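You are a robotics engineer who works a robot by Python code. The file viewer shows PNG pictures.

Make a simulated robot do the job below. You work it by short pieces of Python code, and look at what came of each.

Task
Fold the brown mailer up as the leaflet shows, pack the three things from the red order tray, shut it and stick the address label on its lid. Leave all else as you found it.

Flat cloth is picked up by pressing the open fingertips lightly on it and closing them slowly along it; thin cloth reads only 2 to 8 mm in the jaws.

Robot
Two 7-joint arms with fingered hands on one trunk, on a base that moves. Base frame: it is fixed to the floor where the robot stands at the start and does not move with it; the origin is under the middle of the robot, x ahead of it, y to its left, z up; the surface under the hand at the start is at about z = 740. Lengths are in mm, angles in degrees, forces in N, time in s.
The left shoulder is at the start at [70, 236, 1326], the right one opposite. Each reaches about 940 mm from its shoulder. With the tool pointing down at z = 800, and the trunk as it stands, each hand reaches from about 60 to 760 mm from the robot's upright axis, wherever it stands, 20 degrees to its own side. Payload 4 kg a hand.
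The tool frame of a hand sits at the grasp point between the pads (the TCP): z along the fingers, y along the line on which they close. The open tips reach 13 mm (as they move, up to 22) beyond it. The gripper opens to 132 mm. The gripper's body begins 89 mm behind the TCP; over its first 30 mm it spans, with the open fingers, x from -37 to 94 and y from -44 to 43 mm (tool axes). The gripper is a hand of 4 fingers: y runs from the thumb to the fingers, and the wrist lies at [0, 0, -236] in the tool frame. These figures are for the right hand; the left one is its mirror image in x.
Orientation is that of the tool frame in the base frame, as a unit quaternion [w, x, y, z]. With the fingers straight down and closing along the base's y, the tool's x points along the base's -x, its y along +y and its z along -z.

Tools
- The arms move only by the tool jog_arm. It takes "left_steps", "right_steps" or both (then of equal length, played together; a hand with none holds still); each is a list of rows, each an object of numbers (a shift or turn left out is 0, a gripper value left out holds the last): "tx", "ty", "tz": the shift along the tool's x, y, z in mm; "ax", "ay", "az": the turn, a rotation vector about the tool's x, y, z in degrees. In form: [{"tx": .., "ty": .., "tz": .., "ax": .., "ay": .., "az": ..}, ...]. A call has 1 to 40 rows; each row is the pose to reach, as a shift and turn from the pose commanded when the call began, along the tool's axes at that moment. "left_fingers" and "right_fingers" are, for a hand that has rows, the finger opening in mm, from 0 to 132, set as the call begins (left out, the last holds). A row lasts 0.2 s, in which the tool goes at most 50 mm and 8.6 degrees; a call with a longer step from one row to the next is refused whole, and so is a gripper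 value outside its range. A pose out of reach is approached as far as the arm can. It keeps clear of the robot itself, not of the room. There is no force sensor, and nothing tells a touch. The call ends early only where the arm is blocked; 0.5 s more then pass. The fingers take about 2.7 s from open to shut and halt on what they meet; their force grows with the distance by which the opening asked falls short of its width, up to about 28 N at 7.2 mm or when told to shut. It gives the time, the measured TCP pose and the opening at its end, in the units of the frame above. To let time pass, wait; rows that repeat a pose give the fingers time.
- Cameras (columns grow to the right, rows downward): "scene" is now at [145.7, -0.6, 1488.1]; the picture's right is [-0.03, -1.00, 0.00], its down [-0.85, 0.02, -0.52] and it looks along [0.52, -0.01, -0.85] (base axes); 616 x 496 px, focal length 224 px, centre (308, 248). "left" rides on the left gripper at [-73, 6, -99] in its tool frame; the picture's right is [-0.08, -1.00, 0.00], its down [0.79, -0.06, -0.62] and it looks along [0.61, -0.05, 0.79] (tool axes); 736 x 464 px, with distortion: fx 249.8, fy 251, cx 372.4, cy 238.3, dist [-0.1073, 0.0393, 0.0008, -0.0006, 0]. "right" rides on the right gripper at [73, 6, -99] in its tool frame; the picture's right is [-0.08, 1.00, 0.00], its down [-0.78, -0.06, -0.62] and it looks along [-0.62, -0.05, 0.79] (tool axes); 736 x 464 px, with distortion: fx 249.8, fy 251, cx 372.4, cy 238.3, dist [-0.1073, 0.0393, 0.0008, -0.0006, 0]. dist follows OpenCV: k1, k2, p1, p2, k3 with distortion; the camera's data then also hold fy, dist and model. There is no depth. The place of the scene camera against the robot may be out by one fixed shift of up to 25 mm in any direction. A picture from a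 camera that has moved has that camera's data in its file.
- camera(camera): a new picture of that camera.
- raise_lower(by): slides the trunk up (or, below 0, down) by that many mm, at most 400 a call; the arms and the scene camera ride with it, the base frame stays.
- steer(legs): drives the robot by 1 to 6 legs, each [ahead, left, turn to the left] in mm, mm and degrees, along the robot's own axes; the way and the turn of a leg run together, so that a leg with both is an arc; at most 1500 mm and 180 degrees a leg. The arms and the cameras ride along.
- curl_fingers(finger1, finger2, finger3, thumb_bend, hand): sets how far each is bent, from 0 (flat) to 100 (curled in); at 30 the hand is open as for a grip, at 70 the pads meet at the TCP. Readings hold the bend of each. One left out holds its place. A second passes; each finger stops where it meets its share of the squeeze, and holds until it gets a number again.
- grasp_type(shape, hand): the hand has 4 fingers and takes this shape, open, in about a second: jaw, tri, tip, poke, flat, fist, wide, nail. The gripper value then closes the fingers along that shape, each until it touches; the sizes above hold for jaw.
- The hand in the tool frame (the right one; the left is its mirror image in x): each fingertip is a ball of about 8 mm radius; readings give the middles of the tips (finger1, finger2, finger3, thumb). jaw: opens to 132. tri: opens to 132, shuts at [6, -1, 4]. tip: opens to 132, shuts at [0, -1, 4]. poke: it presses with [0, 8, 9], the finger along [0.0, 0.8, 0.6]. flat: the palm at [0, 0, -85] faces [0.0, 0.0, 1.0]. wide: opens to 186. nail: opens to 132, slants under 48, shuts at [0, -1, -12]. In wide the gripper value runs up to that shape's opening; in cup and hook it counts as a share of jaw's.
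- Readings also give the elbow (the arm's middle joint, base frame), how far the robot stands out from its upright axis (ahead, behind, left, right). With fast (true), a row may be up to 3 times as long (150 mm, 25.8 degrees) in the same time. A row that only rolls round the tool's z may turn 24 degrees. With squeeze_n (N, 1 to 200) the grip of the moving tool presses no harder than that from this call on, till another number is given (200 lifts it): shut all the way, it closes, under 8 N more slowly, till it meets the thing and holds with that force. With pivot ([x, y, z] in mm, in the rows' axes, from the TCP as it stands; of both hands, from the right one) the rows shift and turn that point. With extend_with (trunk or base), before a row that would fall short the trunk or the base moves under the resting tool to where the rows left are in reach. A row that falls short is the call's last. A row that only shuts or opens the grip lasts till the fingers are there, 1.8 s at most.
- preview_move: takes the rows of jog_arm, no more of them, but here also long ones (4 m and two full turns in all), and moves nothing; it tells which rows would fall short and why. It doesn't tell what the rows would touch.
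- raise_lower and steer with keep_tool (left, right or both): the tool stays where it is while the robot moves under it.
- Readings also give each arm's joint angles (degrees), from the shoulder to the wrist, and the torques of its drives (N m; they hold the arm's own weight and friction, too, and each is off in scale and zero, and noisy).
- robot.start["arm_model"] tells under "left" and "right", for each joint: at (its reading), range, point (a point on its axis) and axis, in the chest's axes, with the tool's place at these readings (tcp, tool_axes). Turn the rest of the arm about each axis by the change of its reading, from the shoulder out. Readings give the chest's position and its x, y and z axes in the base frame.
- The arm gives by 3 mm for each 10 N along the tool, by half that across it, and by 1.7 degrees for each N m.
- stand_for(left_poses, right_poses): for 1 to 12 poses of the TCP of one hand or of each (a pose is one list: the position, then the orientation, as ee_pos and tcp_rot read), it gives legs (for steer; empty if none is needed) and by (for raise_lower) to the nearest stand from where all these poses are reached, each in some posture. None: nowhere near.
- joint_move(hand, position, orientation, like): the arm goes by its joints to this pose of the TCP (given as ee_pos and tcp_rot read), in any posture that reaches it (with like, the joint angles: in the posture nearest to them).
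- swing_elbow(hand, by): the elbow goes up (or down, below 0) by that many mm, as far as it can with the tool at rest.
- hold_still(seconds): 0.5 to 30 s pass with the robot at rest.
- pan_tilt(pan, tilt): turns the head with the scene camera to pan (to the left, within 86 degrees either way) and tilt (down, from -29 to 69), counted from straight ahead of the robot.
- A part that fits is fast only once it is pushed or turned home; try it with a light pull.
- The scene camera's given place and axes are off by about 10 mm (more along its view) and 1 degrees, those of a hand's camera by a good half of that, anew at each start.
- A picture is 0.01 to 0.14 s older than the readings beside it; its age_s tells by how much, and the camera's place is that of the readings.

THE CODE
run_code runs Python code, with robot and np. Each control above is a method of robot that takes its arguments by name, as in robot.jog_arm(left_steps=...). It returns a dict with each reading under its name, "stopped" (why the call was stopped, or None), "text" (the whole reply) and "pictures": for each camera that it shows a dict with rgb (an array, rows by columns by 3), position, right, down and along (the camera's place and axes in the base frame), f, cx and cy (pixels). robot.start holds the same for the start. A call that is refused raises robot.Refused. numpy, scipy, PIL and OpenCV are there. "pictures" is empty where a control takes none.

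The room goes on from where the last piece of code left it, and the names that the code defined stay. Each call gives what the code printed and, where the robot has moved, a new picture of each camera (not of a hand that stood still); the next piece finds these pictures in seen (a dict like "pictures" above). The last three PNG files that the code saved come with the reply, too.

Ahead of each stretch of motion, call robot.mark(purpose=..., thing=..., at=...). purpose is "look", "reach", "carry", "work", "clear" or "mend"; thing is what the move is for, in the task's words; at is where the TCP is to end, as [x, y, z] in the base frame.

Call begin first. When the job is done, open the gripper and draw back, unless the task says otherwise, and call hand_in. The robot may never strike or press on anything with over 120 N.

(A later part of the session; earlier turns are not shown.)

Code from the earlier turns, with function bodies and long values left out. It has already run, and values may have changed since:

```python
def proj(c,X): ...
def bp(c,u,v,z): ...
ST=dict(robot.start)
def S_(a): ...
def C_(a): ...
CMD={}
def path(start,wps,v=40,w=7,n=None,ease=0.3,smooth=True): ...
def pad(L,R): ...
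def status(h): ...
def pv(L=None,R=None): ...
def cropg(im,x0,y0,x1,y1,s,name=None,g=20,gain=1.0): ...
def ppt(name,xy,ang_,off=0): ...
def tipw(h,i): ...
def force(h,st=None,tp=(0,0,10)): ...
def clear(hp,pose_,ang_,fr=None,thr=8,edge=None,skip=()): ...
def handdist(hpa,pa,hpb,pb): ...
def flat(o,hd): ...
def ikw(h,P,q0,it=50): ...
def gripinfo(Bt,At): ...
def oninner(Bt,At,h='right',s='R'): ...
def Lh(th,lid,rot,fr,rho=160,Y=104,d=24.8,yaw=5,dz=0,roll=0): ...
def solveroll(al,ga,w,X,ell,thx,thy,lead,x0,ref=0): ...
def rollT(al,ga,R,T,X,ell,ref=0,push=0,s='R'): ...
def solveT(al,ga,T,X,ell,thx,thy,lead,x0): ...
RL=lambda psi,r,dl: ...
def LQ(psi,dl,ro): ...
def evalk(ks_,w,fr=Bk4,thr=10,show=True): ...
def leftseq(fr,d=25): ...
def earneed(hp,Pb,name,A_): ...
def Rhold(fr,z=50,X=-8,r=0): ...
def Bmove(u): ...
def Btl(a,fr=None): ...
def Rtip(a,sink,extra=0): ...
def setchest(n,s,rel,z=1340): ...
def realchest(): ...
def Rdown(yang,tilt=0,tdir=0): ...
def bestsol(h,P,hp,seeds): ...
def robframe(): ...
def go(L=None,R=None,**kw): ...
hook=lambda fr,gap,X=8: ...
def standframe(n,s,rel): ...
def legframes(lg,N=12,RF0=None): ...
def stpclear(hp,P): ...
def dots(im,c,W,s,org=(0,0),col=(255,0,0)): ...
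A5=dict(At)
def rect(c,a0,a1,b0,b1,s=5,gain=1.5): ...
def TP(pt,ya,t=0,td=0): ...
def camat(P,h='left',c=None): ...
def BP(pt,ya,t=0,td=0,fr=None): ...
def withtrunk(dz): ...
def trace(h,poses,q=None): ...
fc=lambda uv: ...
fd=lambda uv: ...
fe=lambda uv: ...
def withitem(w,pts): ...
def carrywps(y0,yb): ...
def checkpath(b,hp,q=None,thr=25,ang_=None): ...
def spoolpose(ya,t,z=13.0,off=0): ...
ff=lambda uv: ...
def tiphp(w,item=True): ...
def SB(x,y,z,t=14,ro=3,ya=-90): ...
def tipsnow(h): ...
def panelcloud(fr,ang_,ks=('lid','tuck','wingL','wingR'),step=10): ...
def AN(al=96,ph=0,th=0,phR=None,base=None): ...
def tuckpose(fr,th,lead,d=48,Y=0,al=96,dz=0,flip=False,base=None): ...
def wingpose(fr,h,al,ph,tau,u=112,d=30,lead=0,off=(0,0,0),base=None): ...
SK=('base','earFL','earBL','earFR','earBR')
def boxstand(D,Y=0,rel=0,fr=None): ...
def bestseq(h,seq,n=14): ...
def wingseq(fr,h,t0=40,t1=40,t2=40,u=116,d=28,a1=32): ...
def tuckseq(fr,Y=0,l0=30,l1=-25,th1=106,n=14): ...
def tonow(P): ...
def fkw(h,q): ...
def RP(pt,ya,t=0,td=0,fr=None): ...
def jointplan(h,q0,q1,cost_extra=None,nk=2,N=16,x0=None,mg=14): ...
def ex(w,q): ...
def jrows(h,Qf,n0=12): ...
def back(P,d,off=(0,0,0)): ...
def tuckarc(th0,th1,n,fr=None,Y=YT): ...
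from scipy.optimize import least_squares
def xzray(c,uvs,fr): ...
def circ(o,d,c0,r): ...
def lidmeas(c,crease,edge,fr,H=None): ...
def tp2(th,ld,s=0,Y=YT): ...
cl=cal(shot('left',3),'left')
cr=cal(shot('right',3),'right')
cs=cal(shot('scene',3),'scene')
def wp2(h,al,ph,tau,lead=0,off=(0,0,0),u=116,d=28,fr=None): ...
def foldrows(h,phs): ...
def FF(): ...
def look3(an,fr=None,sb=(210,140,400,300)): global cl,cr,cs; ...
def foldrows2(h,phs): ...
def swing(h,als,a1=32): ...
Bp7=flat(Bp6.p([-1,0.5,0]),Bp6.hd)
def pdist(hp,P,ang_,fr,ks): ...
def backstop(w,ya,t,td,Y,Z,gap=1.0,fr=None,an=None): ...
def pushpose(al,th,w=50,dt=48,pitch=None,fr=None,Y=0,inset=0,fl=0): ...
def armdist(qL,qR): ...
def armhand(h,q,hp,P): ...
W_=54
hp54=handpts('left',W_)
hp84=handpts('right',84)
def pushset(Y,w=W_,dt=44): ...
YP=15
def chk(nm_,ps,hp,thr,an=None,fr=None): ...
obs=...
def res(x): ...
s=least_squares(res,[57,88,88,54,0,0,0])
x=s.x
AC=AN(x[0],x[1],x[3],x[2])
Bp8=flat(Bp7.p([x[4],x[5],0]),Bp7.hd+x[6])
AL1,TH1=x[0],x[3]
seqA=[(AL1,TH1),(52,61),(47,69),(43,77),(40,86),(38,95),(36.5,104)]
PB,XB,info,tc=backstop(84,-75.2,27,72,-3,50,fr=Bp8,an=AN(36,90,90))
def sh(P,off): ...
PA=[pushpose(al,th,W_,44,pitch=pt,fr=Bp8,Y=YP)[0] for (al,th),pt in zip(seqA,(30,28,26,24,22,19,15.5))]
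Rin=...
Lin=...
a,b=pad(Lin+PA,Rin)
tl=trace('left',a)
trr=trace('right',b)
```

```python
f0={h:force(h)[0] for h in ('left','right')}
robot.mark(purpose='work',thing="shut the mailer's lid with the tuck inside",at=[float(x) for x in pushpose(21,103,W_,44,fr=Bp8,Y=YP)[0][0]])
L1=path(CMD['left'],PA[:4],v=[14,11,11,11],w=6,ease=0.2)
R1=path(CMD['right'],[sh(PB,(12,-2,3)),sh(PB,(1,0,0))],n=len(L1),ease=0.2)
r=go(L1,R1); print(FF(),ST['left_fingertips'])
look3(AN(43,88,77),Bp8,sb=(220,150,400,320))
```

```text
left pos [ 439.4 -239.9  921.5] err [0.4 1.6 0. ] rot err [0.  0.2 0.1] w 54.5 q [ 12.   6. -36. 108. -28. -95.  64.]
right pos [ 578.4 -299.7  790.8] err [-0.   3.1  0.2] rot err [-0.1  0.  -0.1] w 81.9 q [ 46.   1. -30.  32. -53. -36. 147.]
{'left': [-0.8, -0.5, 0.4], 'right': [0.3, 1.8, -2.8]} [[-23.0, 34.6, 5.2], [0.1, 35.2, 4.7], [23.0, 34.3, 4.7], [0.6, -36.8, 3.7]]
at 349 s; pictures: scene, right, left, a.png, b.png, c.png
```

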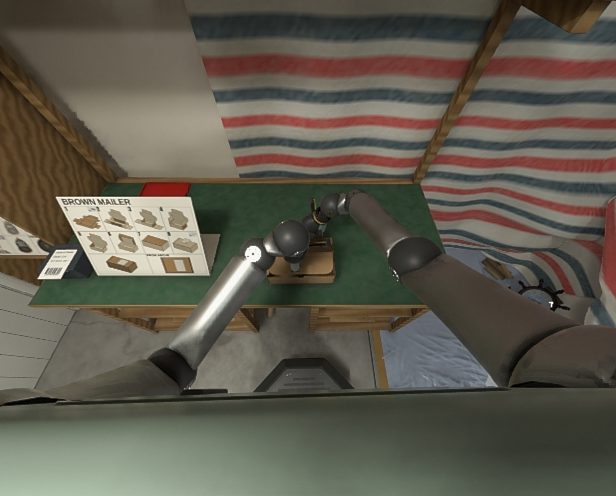

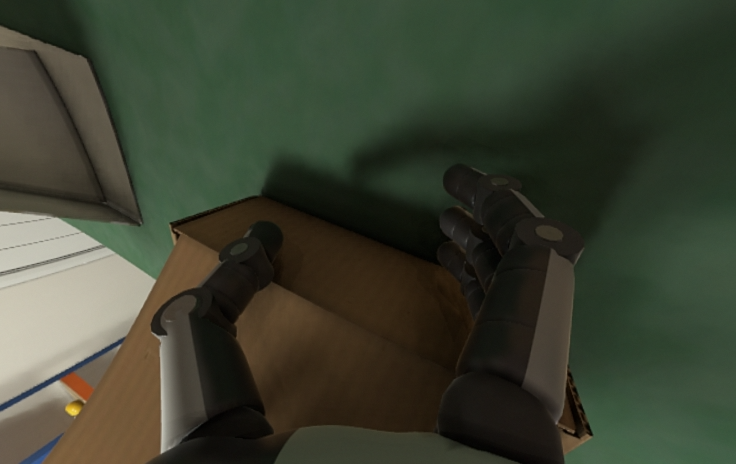

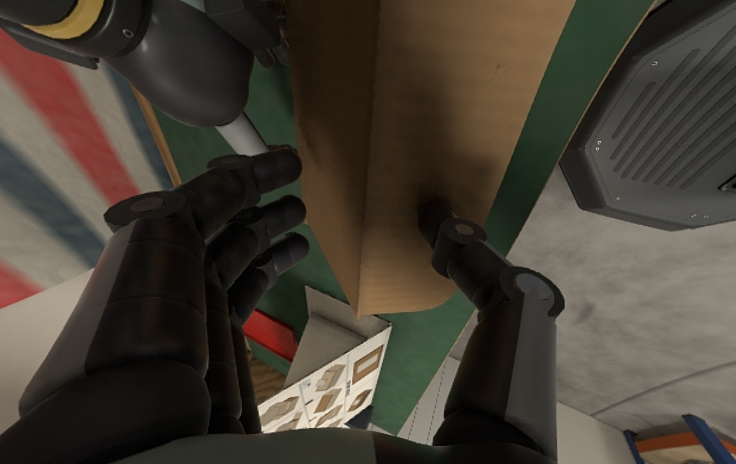

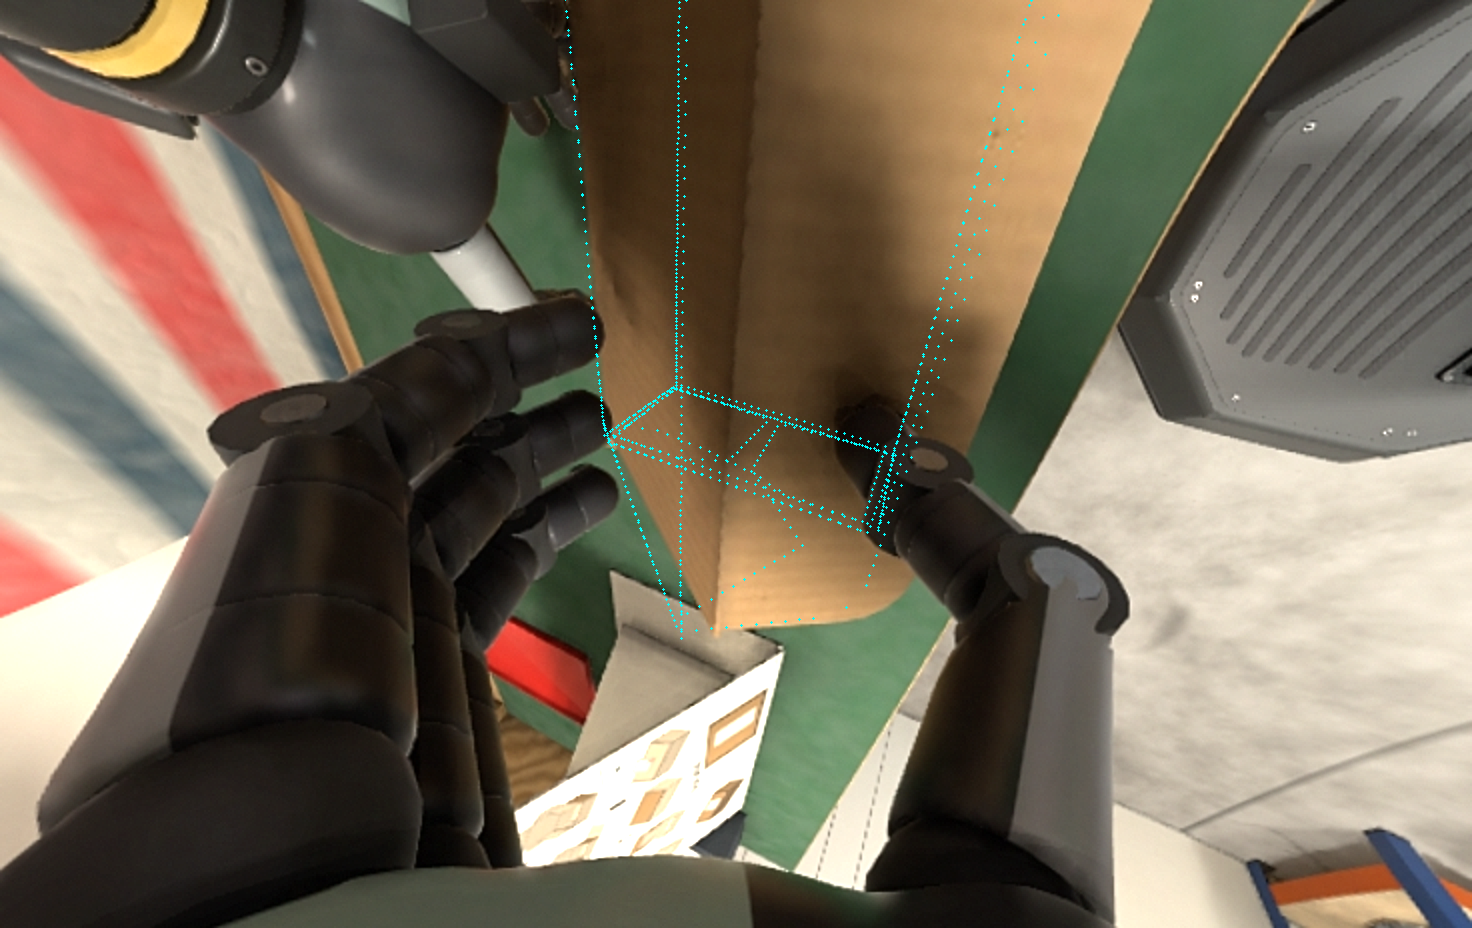

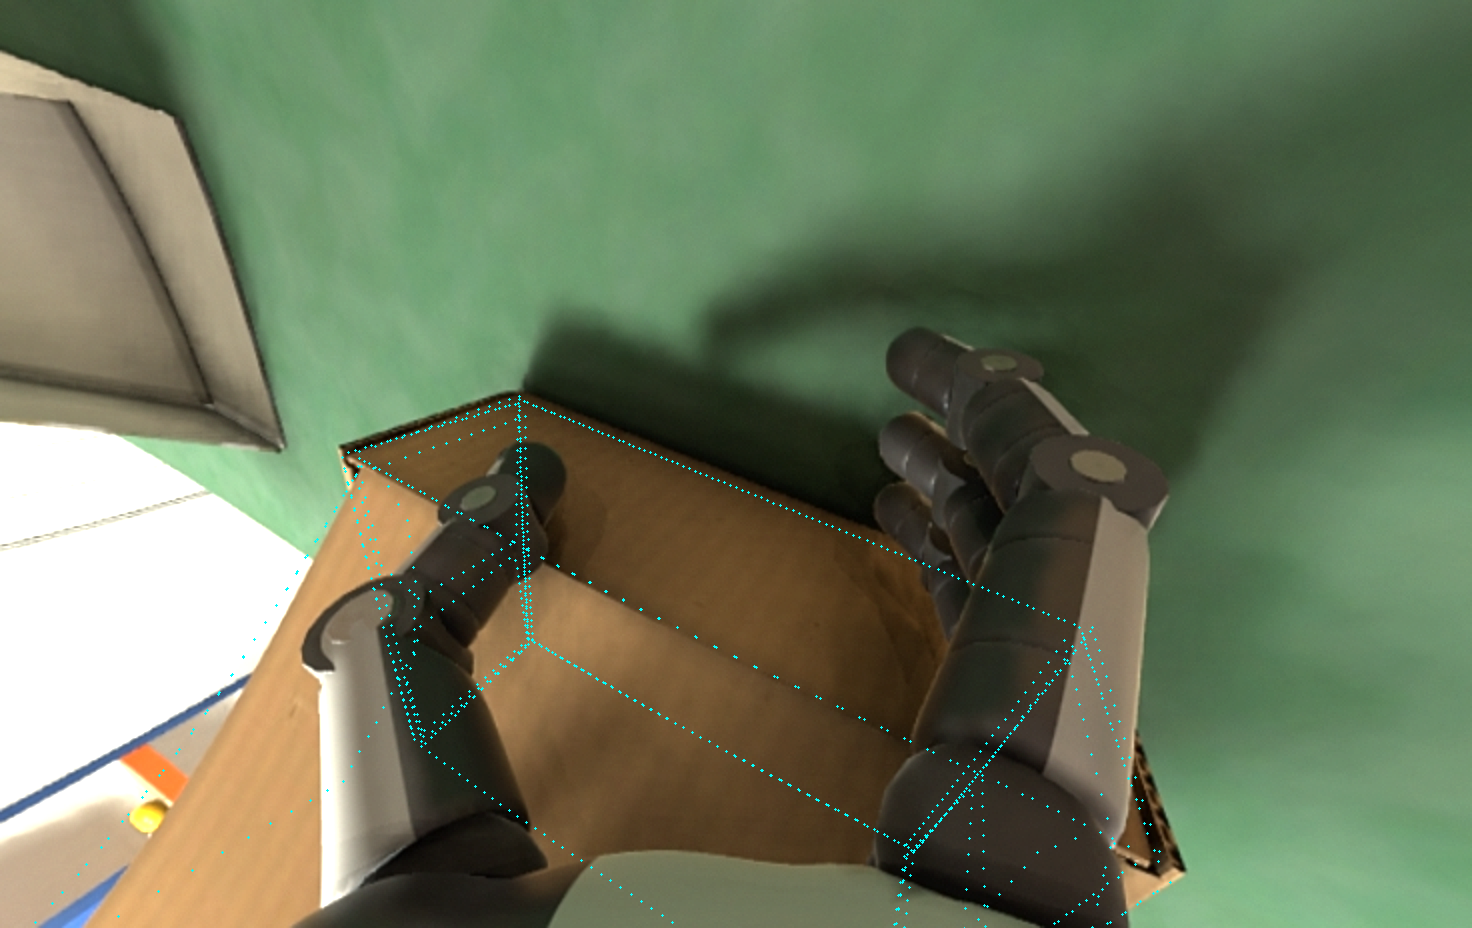

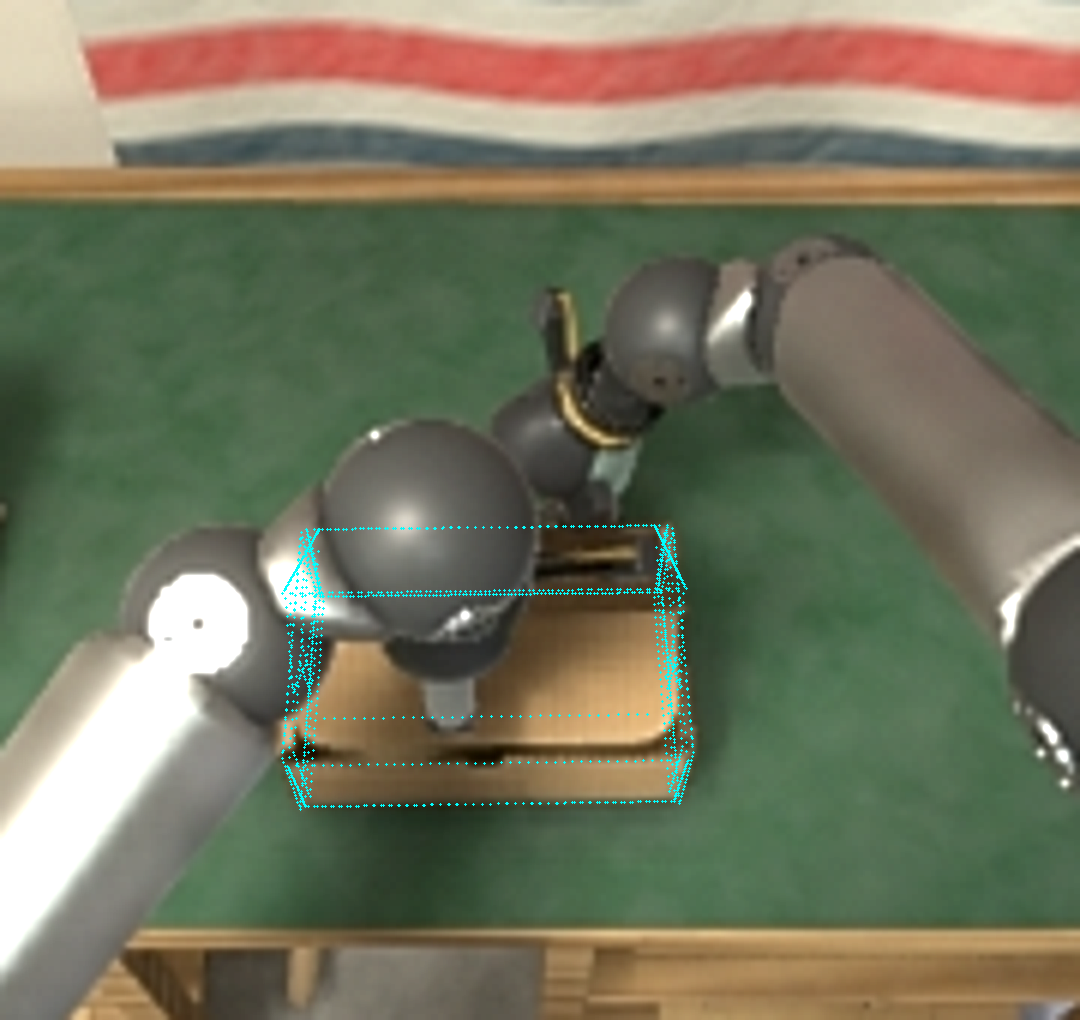

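```python
H8=ppt('lid',(152,0),A5)[[0,2]]
def lidmeas(c,crease,edge,fr,H=None,thumb=True):
    H=H8 if H is None else np.array(H,float)
    o,d=xzray(c,crease,fr); dm=d.mean(0)/np.linalg.norm(d.mean(0)); Cs=circ(o,dm,H,151); C=min(Cs,key=lambda x:np.linalg.norm(x-o))
    al=np.degrees(np.arctan2(C[1]-H[1],H[0]-C[0])); o,d=xzray(c,edge,fr); dm=d.mean(0)/np.linalg.norm(d.mean(0))
    T=fr.inv(tipw('left',3))[[0,2]]; Fg=fr.inv(tipw('left',1))[[0,2]]
    for E in circ(o,dm,C,68):
        e=(E-C)/np.linalg.norm(E-C); n_=np.array([e[1],-e[0]])
        print('alpha',round(al,1),'C',C.round(1),'edge',E.round(1),'theta',round(al-np.degrees(np.arctan2(E[1]-C[1],C[0]-E[0])),1),'thumb depth',round((T-C)@e,1),'off',round((T-C)@n_,1),'finger off lid',round((Fg-H)@np.array([S_(al),C_(al)]),1))
lidmeas(cl,[(380,5),(369,160),(359,305)],[(575,5),(520,150),(487,222)],Bp8)
print(Bp8.inv(tipw('left',3)))
```

```text
alpha 38.0 C [-38.1 169.6] edge [-89.1 214.6] theta -3.4 thumb depth 21.1 off -27.9 finger off lid 36.4
alpha 38.0 C [-38.1 169.6] edge [-99.4 140.1] theta 63.7 thumb depth 33.9 off 8.6 finger off lid 36.4
[-72.4  17.1 162.6]
at 349 s; pictures: none, as the robot has not moved
```

```python
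def pp(al,th,dt=34,pitch=22,inset=0): return pushpose(al,th,W_,dt,pitch=pitch,fr=Bp8,Y=YP,inset=inset)[0]
print(Bp8.inv(CMD['left'][0]),Bp8.inv(pp(39,68,pitch=24)[0]))
L2=[pp(al,th,pitch=pt) for al,th,pt in ((39.5,73,24),(39.5,79,23.5),(39,86,23),(38.5,93,22.5),(38,99,22),(37.5,104,22))]
print([Bp8.inv(p_[0]).round(0).tolist() for p_ in L2],[handdist(hp54,p_,hp84,CMD['right']) for p_ in L2[::2]])
r=go(L2); print(FF(),ST['left_fingertips'],ST['right_fingertips']); status('right')
look3(AN(37.5,88,100),Bp8,sb=(220,150,400,320))
```

```text
[-40.1  15.  180.9] [-39.5  15.  181.6]
[[-38.0, 15.0, 180.0], [-37.0, 15.0, 176.0], [-35.0, 15.0, 171.0], [-33.0, 15.0, 165.0], [-31.0, 15.0, 161.0], [-30.0, 15.0, 158.0]] ['f1.0tip/body 53', 'f1.0tip/body 48', 'f1.0/body 43']
left pos [ 448.4 -243.9  899.4] err [-0.5  0.6  1.2] rot err [0.3 0.2 0.1] w 53.8 q [ 12.   5. -35. 103. -28. -93.  63.]
{'left': [-3.4, -0.1, 3.0], 'right': [1.1, 2.0, -2.7]} [[-23.0, 34.6, 5.2], [0.1, 35.2, 4.7], [23.0, 34.3, 4.7], [0.6, -36.8, 3.7]] [[22.9, 50.2, 6.2], [-0.2, 50.0, 4.4], [-23.0, 50.0, 4.6], [-0.2, -51.3, 3.5]]
right pos [ 578.  -301.2  791.3] err [-0.4  1.6  0.7] rot err [-0.   0.2 -0.3] w 81.9 q [ 46.   1. -30.  31. -53. -36. 147.]
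at 351 s; pictures: scene, left, a.png, b.png, c.png
```

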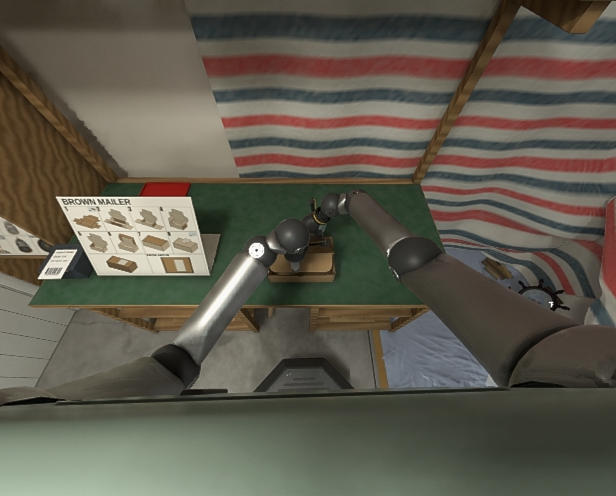

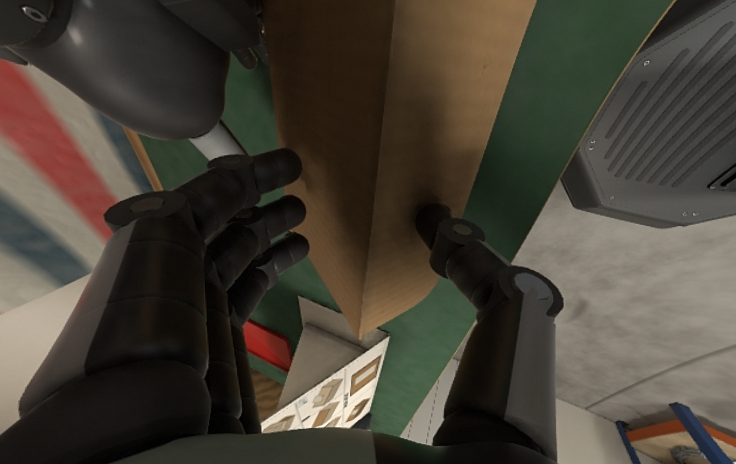

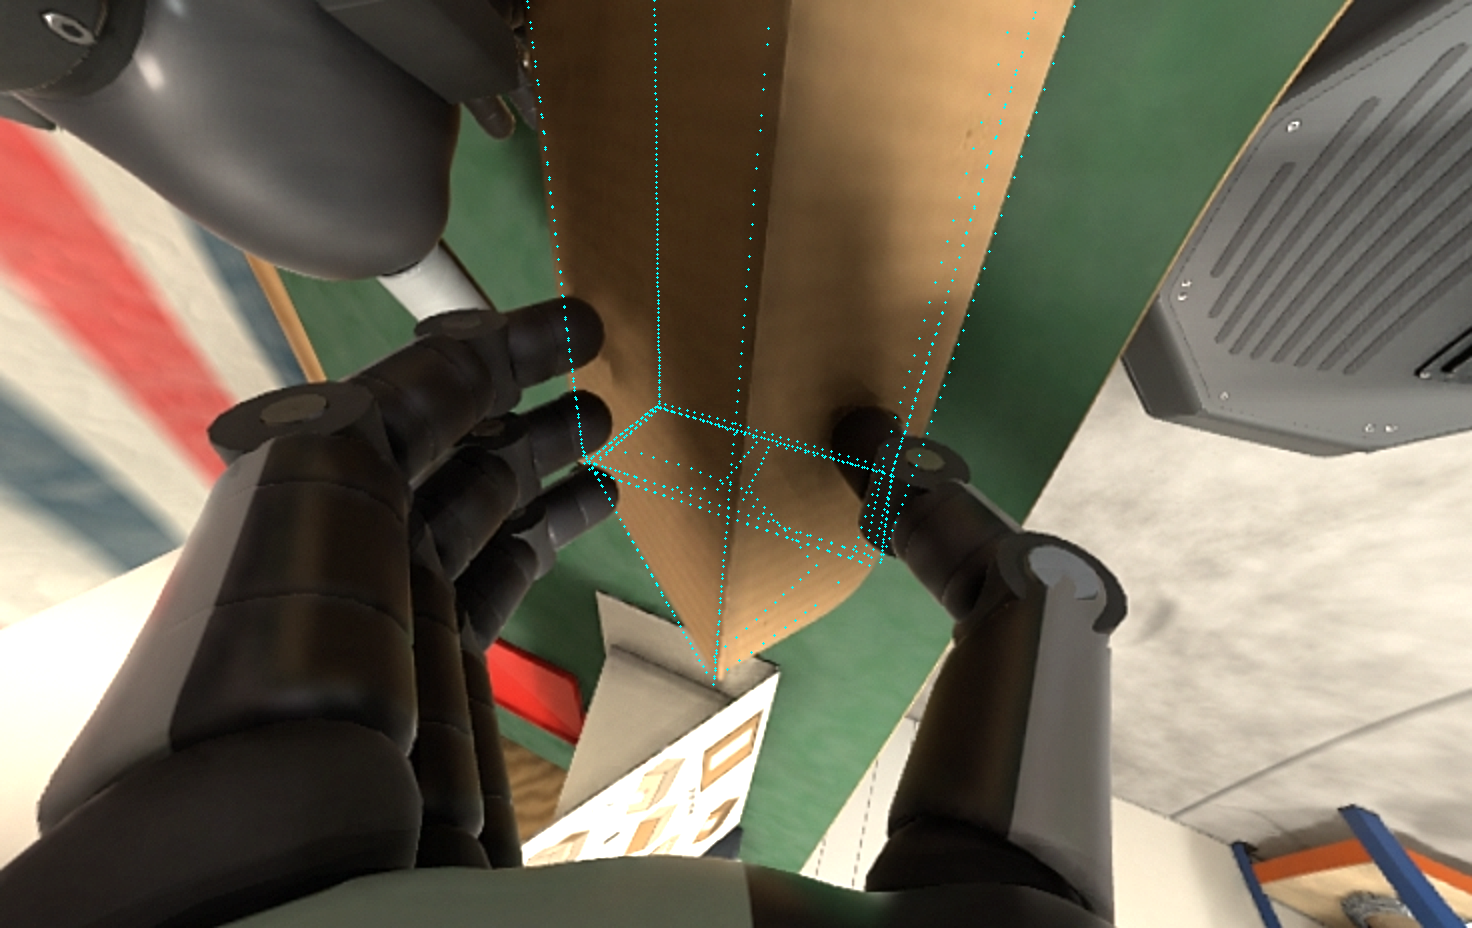

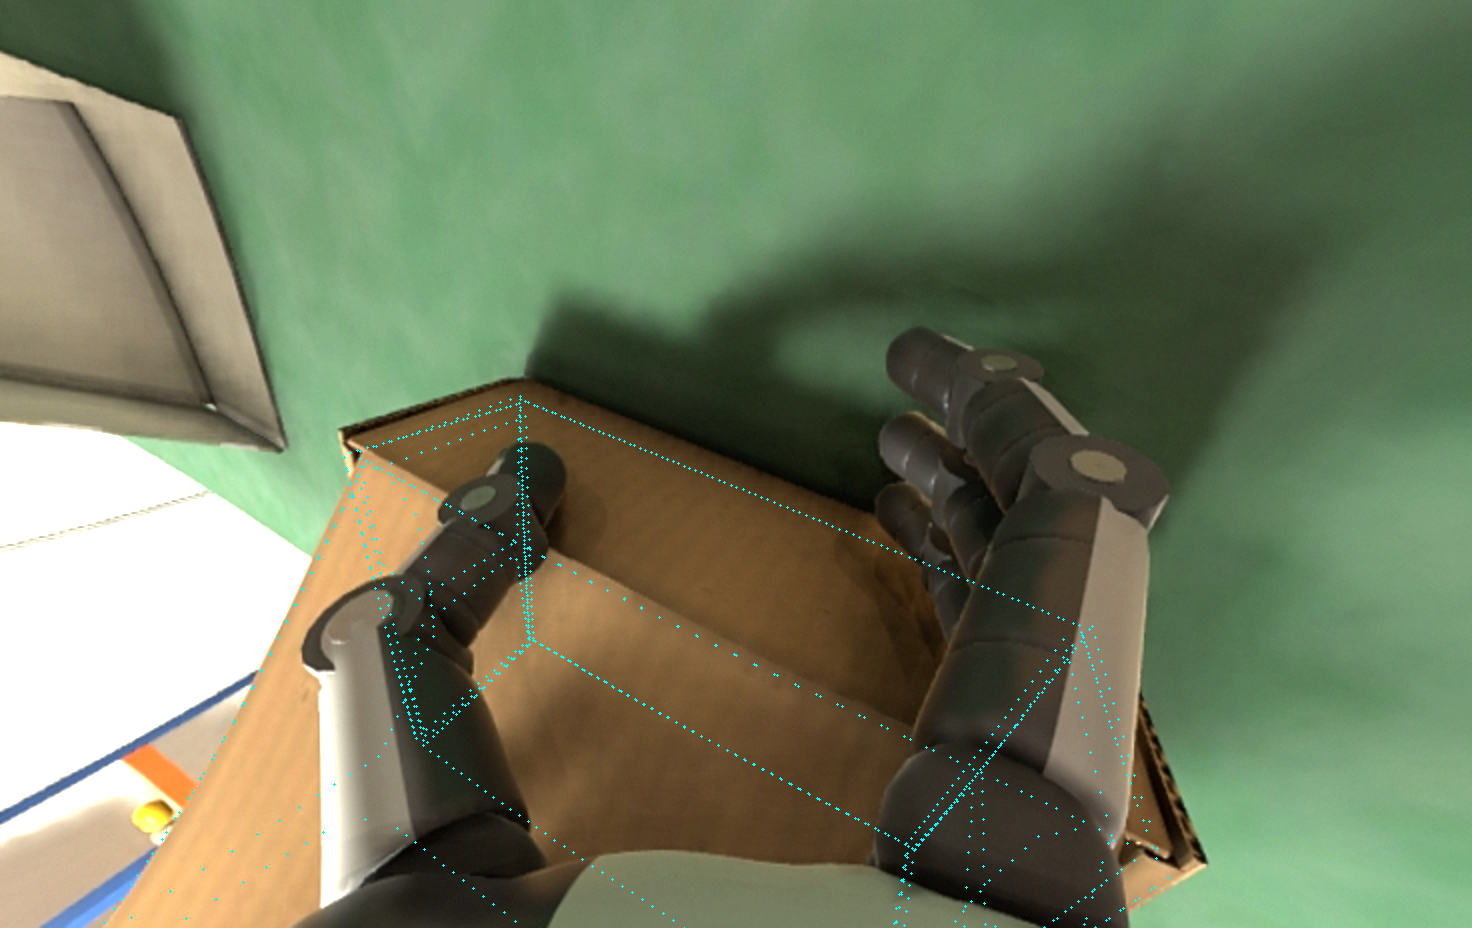

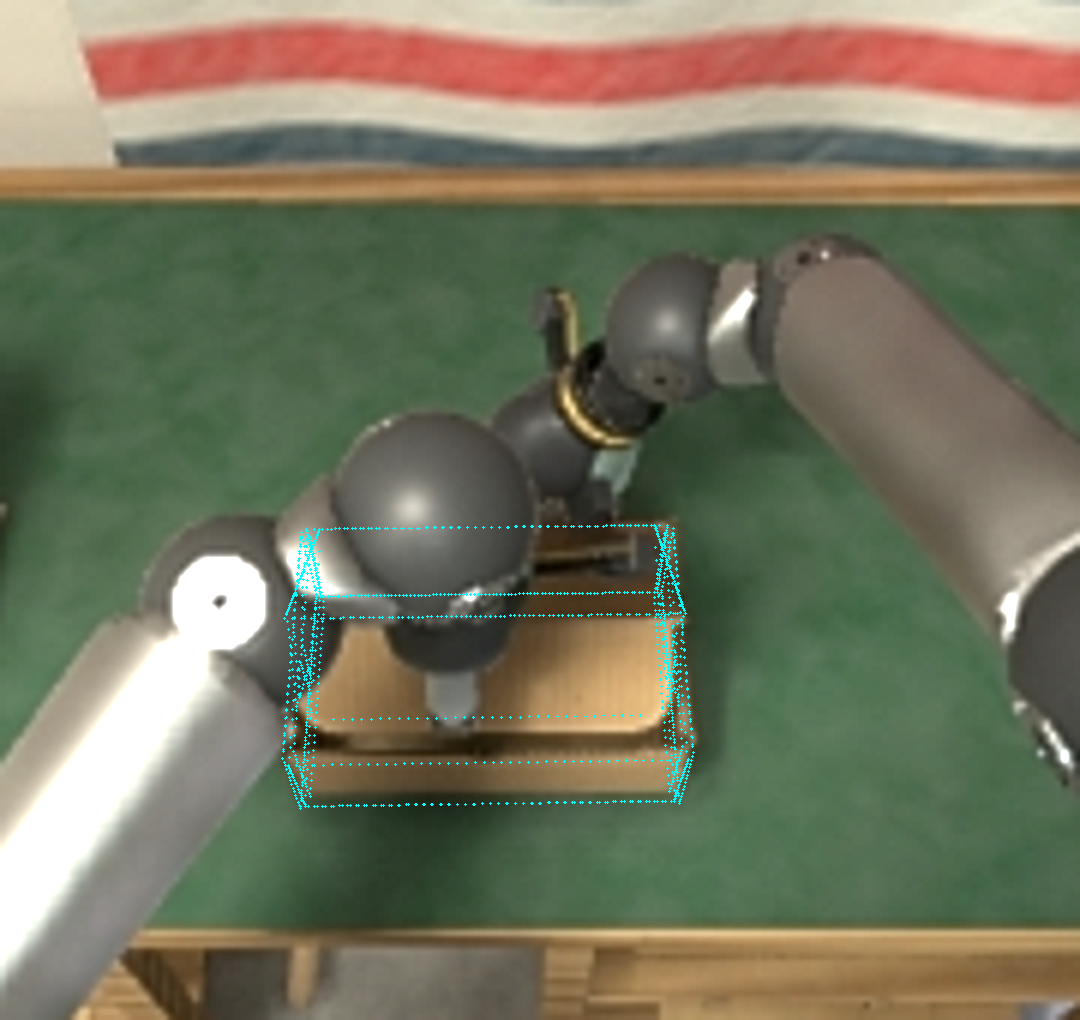

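```python
def linefit(c,uvs,Z,fr): 
    return np.array([fr.inv(bp(c,u,v,740.6+Z))[:2] for u,v in uvs]).round(1).tolist()
print('hinge R cam',linefit(cr,[(182,224),(300,290),(440,358)],78,Bp8),'foot',linefit(cr,[(266,190),(350,225),(432,256)],1,Bp8))
print('hinge L cam',linefit(cl,[(263,20),(270,80),(289,229)],78,Bp8))
print('front top scene',linefit(cs,[(220+360/6,150+752/6),(220+620/6,150+751/6)],77,Bp8),'front foot',linefit(cs,[(220+330/6,150+797/6),(220+660/6,150+793/6)],0,Bp8))
for hx in (81,85,88): lidmeas(cl,[(396,5),(380,160),(362,325)],[(535,5),(490,140),(468,210)],Bp8,H=(hx,77))
cropg(cs['rgb'],255,225,350,292,12,name='a.png',gain=1.8);
```

```text
hinge R cam [[87.1, 104.5], [84.5, 14.4], [85.0, -57.2]] foot [[87.7, 111.5], [85.6, 27.9], [86.4, -36.7]]
hinge L cam [[82.6, -65.7], [83.2, -29.6], [84.0, 111.8]]
front top scene [[-74.6, 74.1], [-76.2, -76.0]] front foot [[-69.8, 100.6], [-70.3, -106.7]]
alpha 36.4 C [-40.5 166.6] edge [-70.4 227.7] theta -27.5 thumb depth -12.3 off -31.4 finger off lid 27.1
alpha 36.4 C [-40.5 166.6] edge [-79.7 111. ] theta 91.3 thumb depth 33.5 off 4.3 finger off lid 27.1
alpha 34.6 C [-39.2 162.8] edge [-70.8 223.1] theta -27.8 thumb depth -7.5 off -31.1 finger off lid 28.4
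alpha 34.6 C [-39.2 162.8] edge [-79.9 108.3] theta 87.9 thumb depth 31.2 off 6.7 finger off lid 28.4
alpha 33.3 C [-38.3 159.8] edge [-71.1 219.4] theta -27.9 thumb depth -3.8 off -30.6 finger off lid 29.5
alpha 33.3 C [-38.3 159.8] edge [-80.1 106.2] theta 85.3 thumb depth 29.6 off 8.6 finger off lid 29.5
at 351 s; pictures: a.png
```

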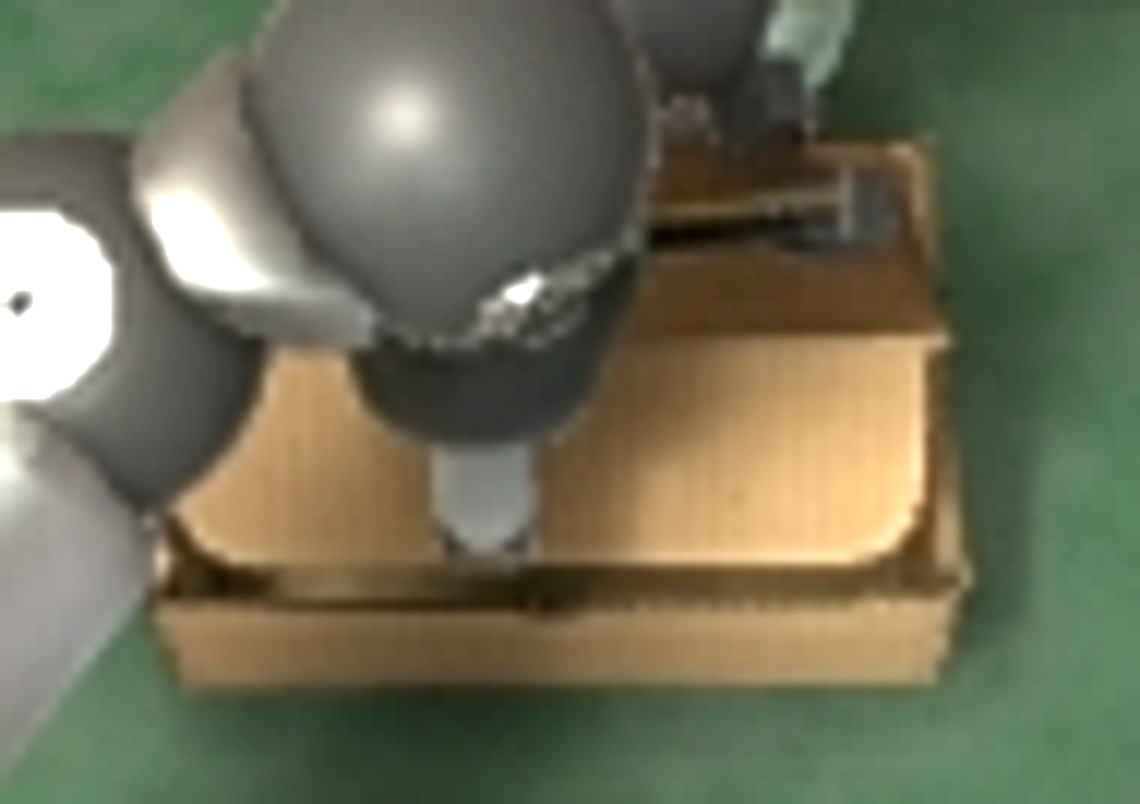

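```python
Bp9=flat(Bp8.p([3.5,0,0]),Bp8.hd)
def pp(al,th,dt=32,pitch=22): return pushpose(al,th,W_,dt,pitch=pitch,fr=Bp9,Y=YP)[0]
s=least_squares(lambda x:Bp9.inv(pp(*x)[0])[[0,2]]-Bp9.inv(CMD['left'][0])[[0,2]],[36,98]); print(s.x)
a0,t0=s.x
L3=[pp(a0+0.3*k,t0+19*k) for k in (0.35,0.7,0.92,1)]; print([Bp9.inv(p_[0]).round(1).tolist() for p_ in L3],handdist(hp54,L3[-1],hp84,CMD['right']))
r=go(L3); print(FF(),ST['left_fingertips'],ST['right_fingertips']); status('right')
look3(AN(35,88,103),Bp9,sb=(220,150,400,320)); cropg(cs['rgb'],255,225,350,292,12,name='c.png',gain=1.8);
```

```text
[35.8 98.3]
[[-30.3, 15.0, 155.2], [-27.0, 15.0, 153.1], [-24.9, 15.0, 152.0], [-24.0, 15.0, 151.6]] f1.0/body 31
left pos [ 456.2 -246.5  893.1] err [-1.6  0.7  0.9] rot err [0.3 0.4 0.1] w 55.4 q [ 14.   5. -35. 101. -28. -92.  63.]
{'left': [-5.1, -0.4, 3.6], 'right': [3.0, 2.2, -2.3]} [[-23.0, 34.6, 5.2], [0.1, 35.2, 4.7], [23.0, 34.3, 4.7], [0.0, -38.3, 4.1]] [[22.9, 50.2, 6.2], [-0.2, 50.0, 4.4], [-23.0, 50.0, 4.6], [-0.2, -51.3, 3.5]]
right pos [ 578.2 -301.4  791.4] err [-0.2  1.4  0.8] rot err [-0.1  0.2 -0.3] w 84.3 q [ 46.   1. -30.  31. -53. -36. 147.]
at 352 s; pictures: scene, left, a.png, b.png, c.png
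```

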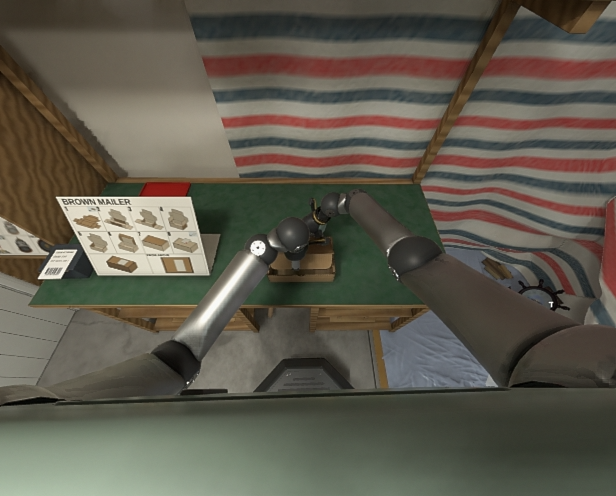

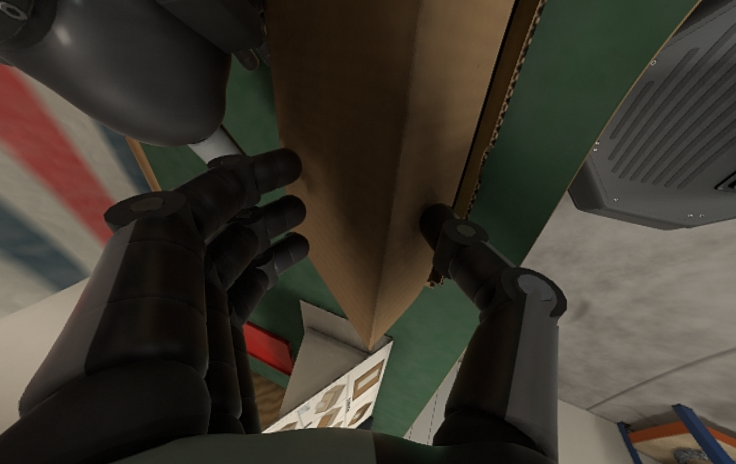

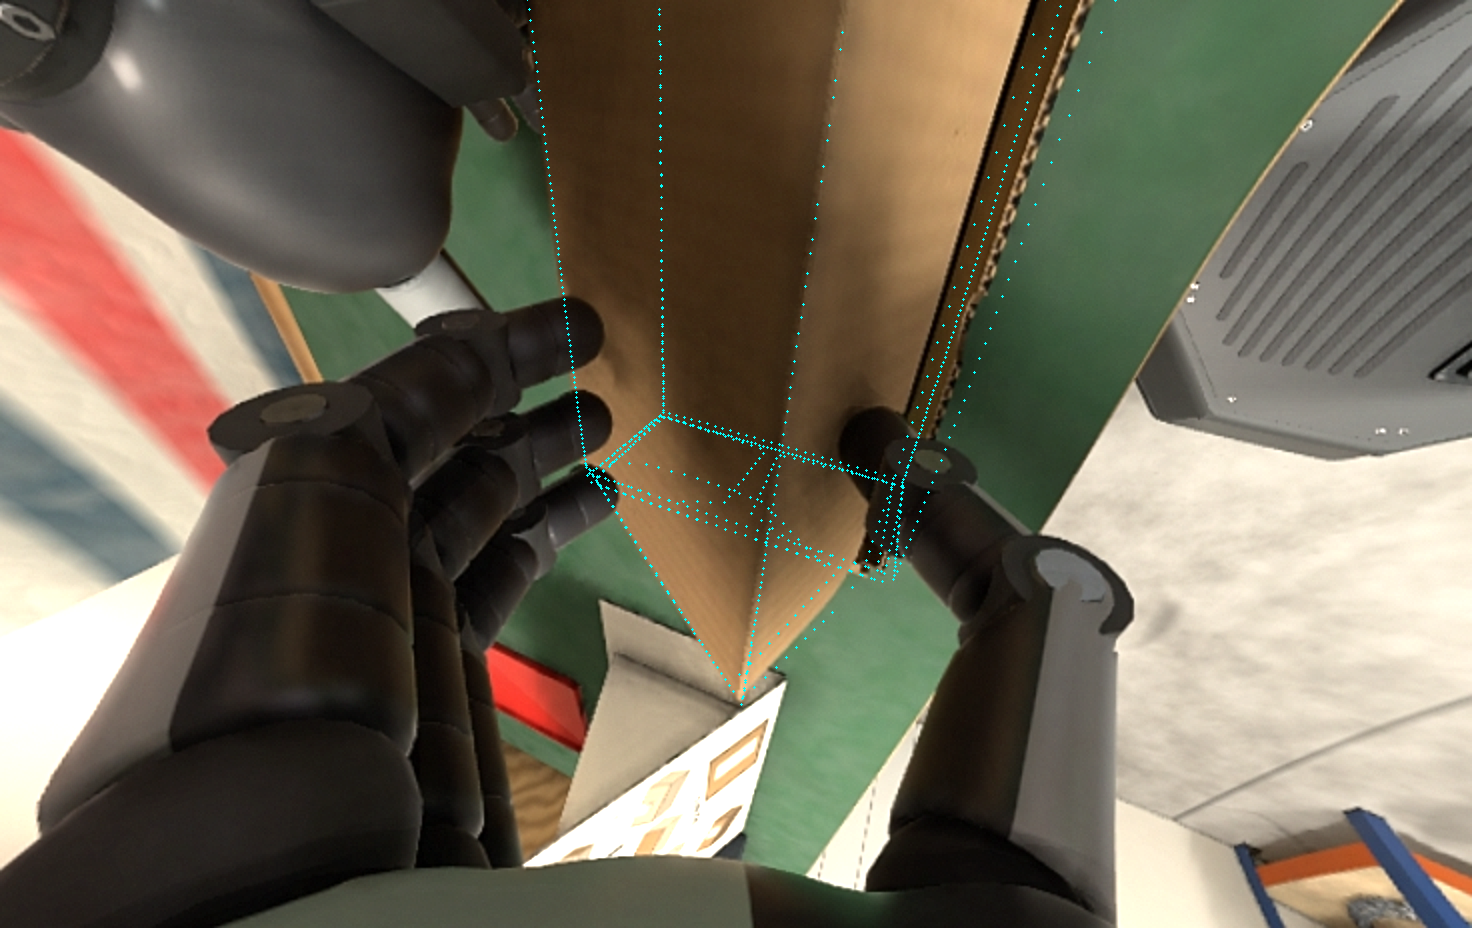

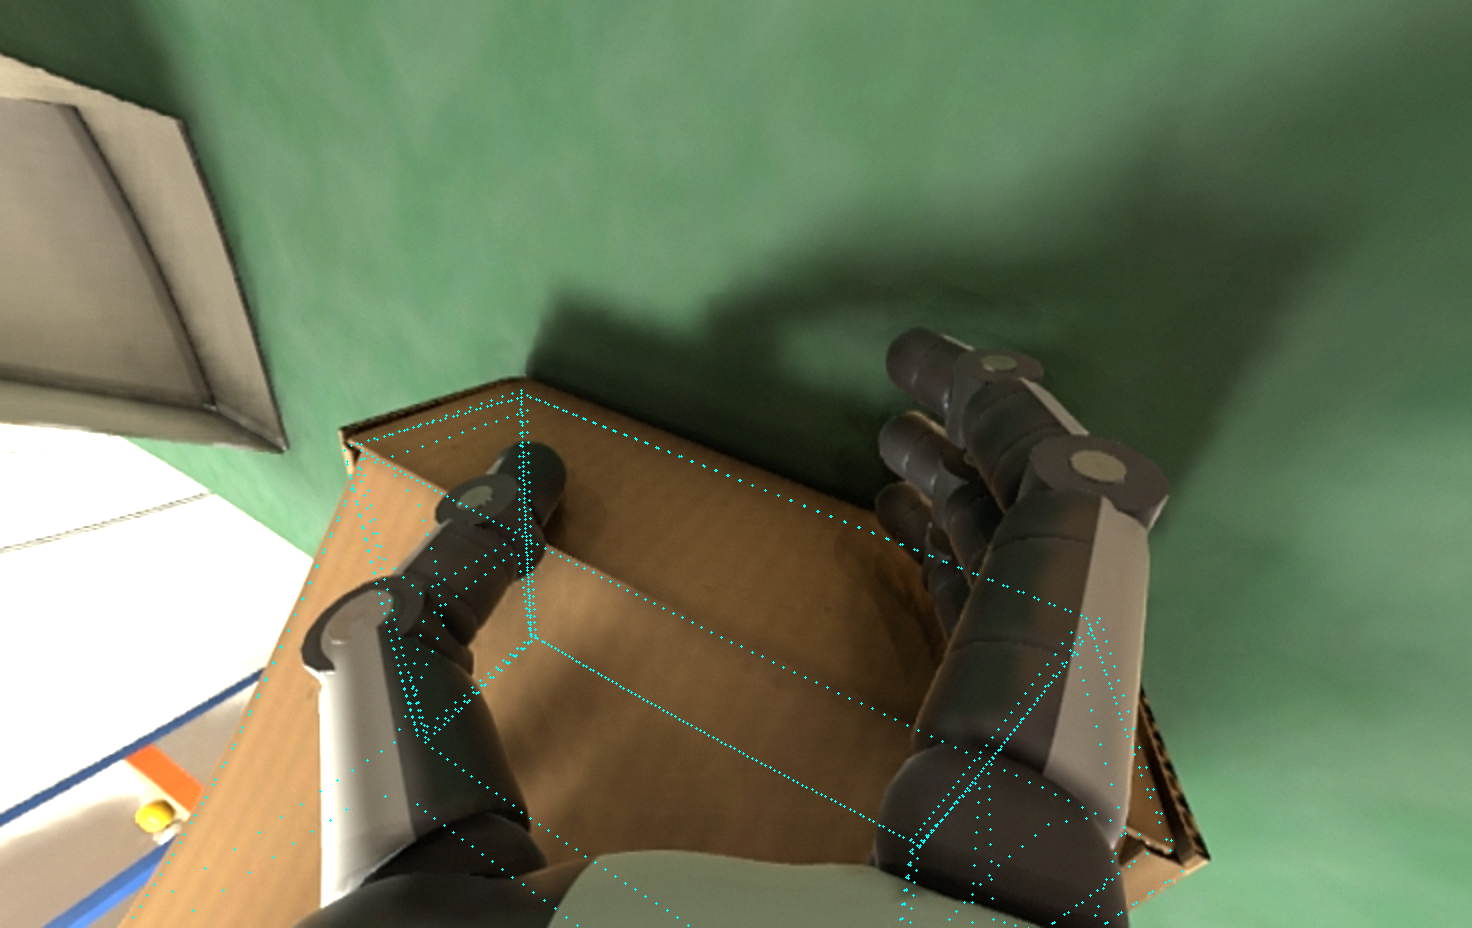

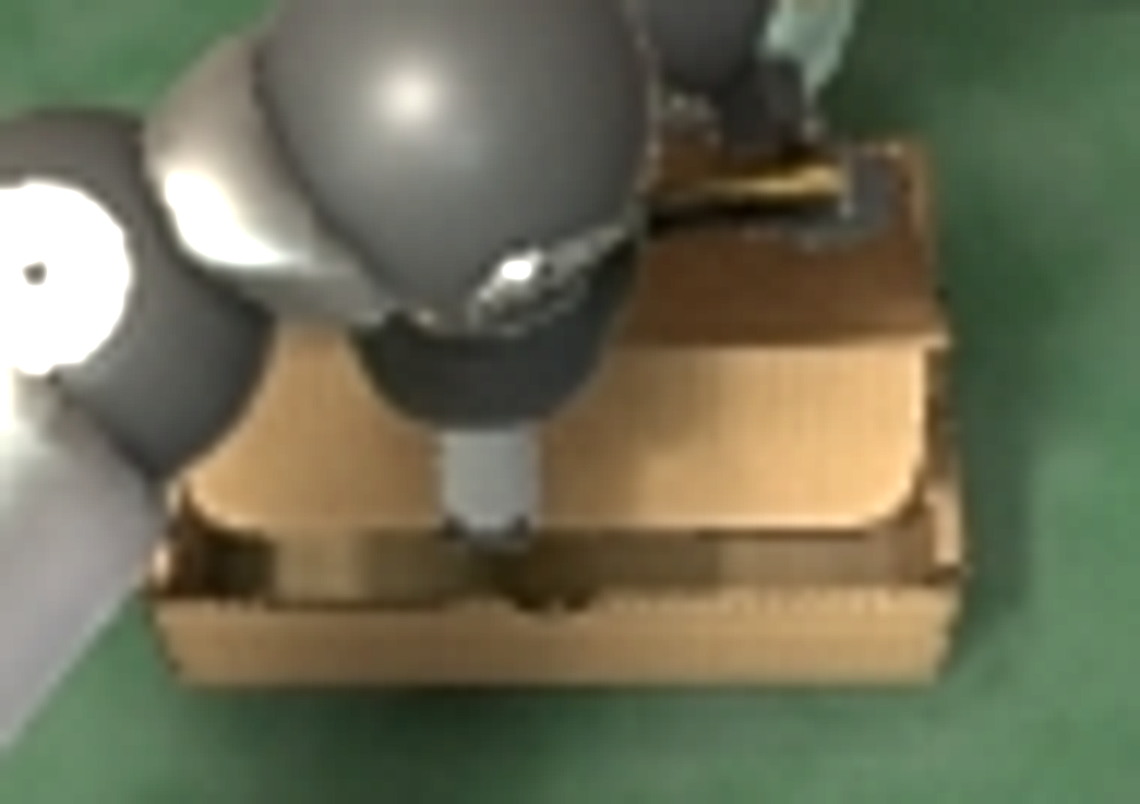

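```python
L4=[pp(al,th) for al,th in ((34,117.3),(31,117),(27.5,116.5),(24,115),(21,112.5),(19,110))]
for P_,(al,th) in zip(L4[2:],((26.5,108),(23,106),(20,104),(18,102))): print(Bp9.inv(P_[0]).round(0),clear(hp54,P_,AN(al,90,th),Bp9,thr=20,skip=SK),handdist(hp54,P_,hp84,CMD['right']))
r=go(L4); print(FF(),ST['left_fingertips'],ST['right_fingertips'])
look3(AN(18,88,102),Bp9,sb=(220,150,400,320)); cropg(cs['rgb'],255,225,350,292,12,name='c.png',gain=1.8);
```

```text
[-32.  15. 131.] lid:f1.0tip 12-, tuck:th.0tip -5- f1.1/body 37
[-35.  15. 122.] lid:f1.0tip 9-, tuck:th.0tip -5- f1.1/body 38
[-37.  15. 115.] front:th.0tip 14+, lid:f1.0tip 6-, tuck:th.0tip -5- f1.1/body 41
[-39.  15. 110.] front:th.0tip 9+, lid:f1.0tip 4-, tuck:th.0tip -5- f1.1/body 43
left pos [ 443.2 -242.1  851.6] err [0.1 0.6 1.2] rot err [0.3 0.2 0.1] w 53.4 q [ 14.  10. -42.  98. -25. -85.  67.]
{'left': [-4.0, -1.1, 2.3], 'right': [3.2, 1.2, -2.0]} [[-23.0, 34.6, 5.2], [0.1, 35.2, 4.7], [23.0, 34.3, 4.7], [-0.5, -35.7, 3.9]] [[22.9, 50.2, 6.2], [-0.2, 50.0, 4.4], [-23.0, 50.0, 4.6], [-0.5, -52.7, 3.5]]
at 354 s; pictures: scene, left, a.png, b.png, c.png
```

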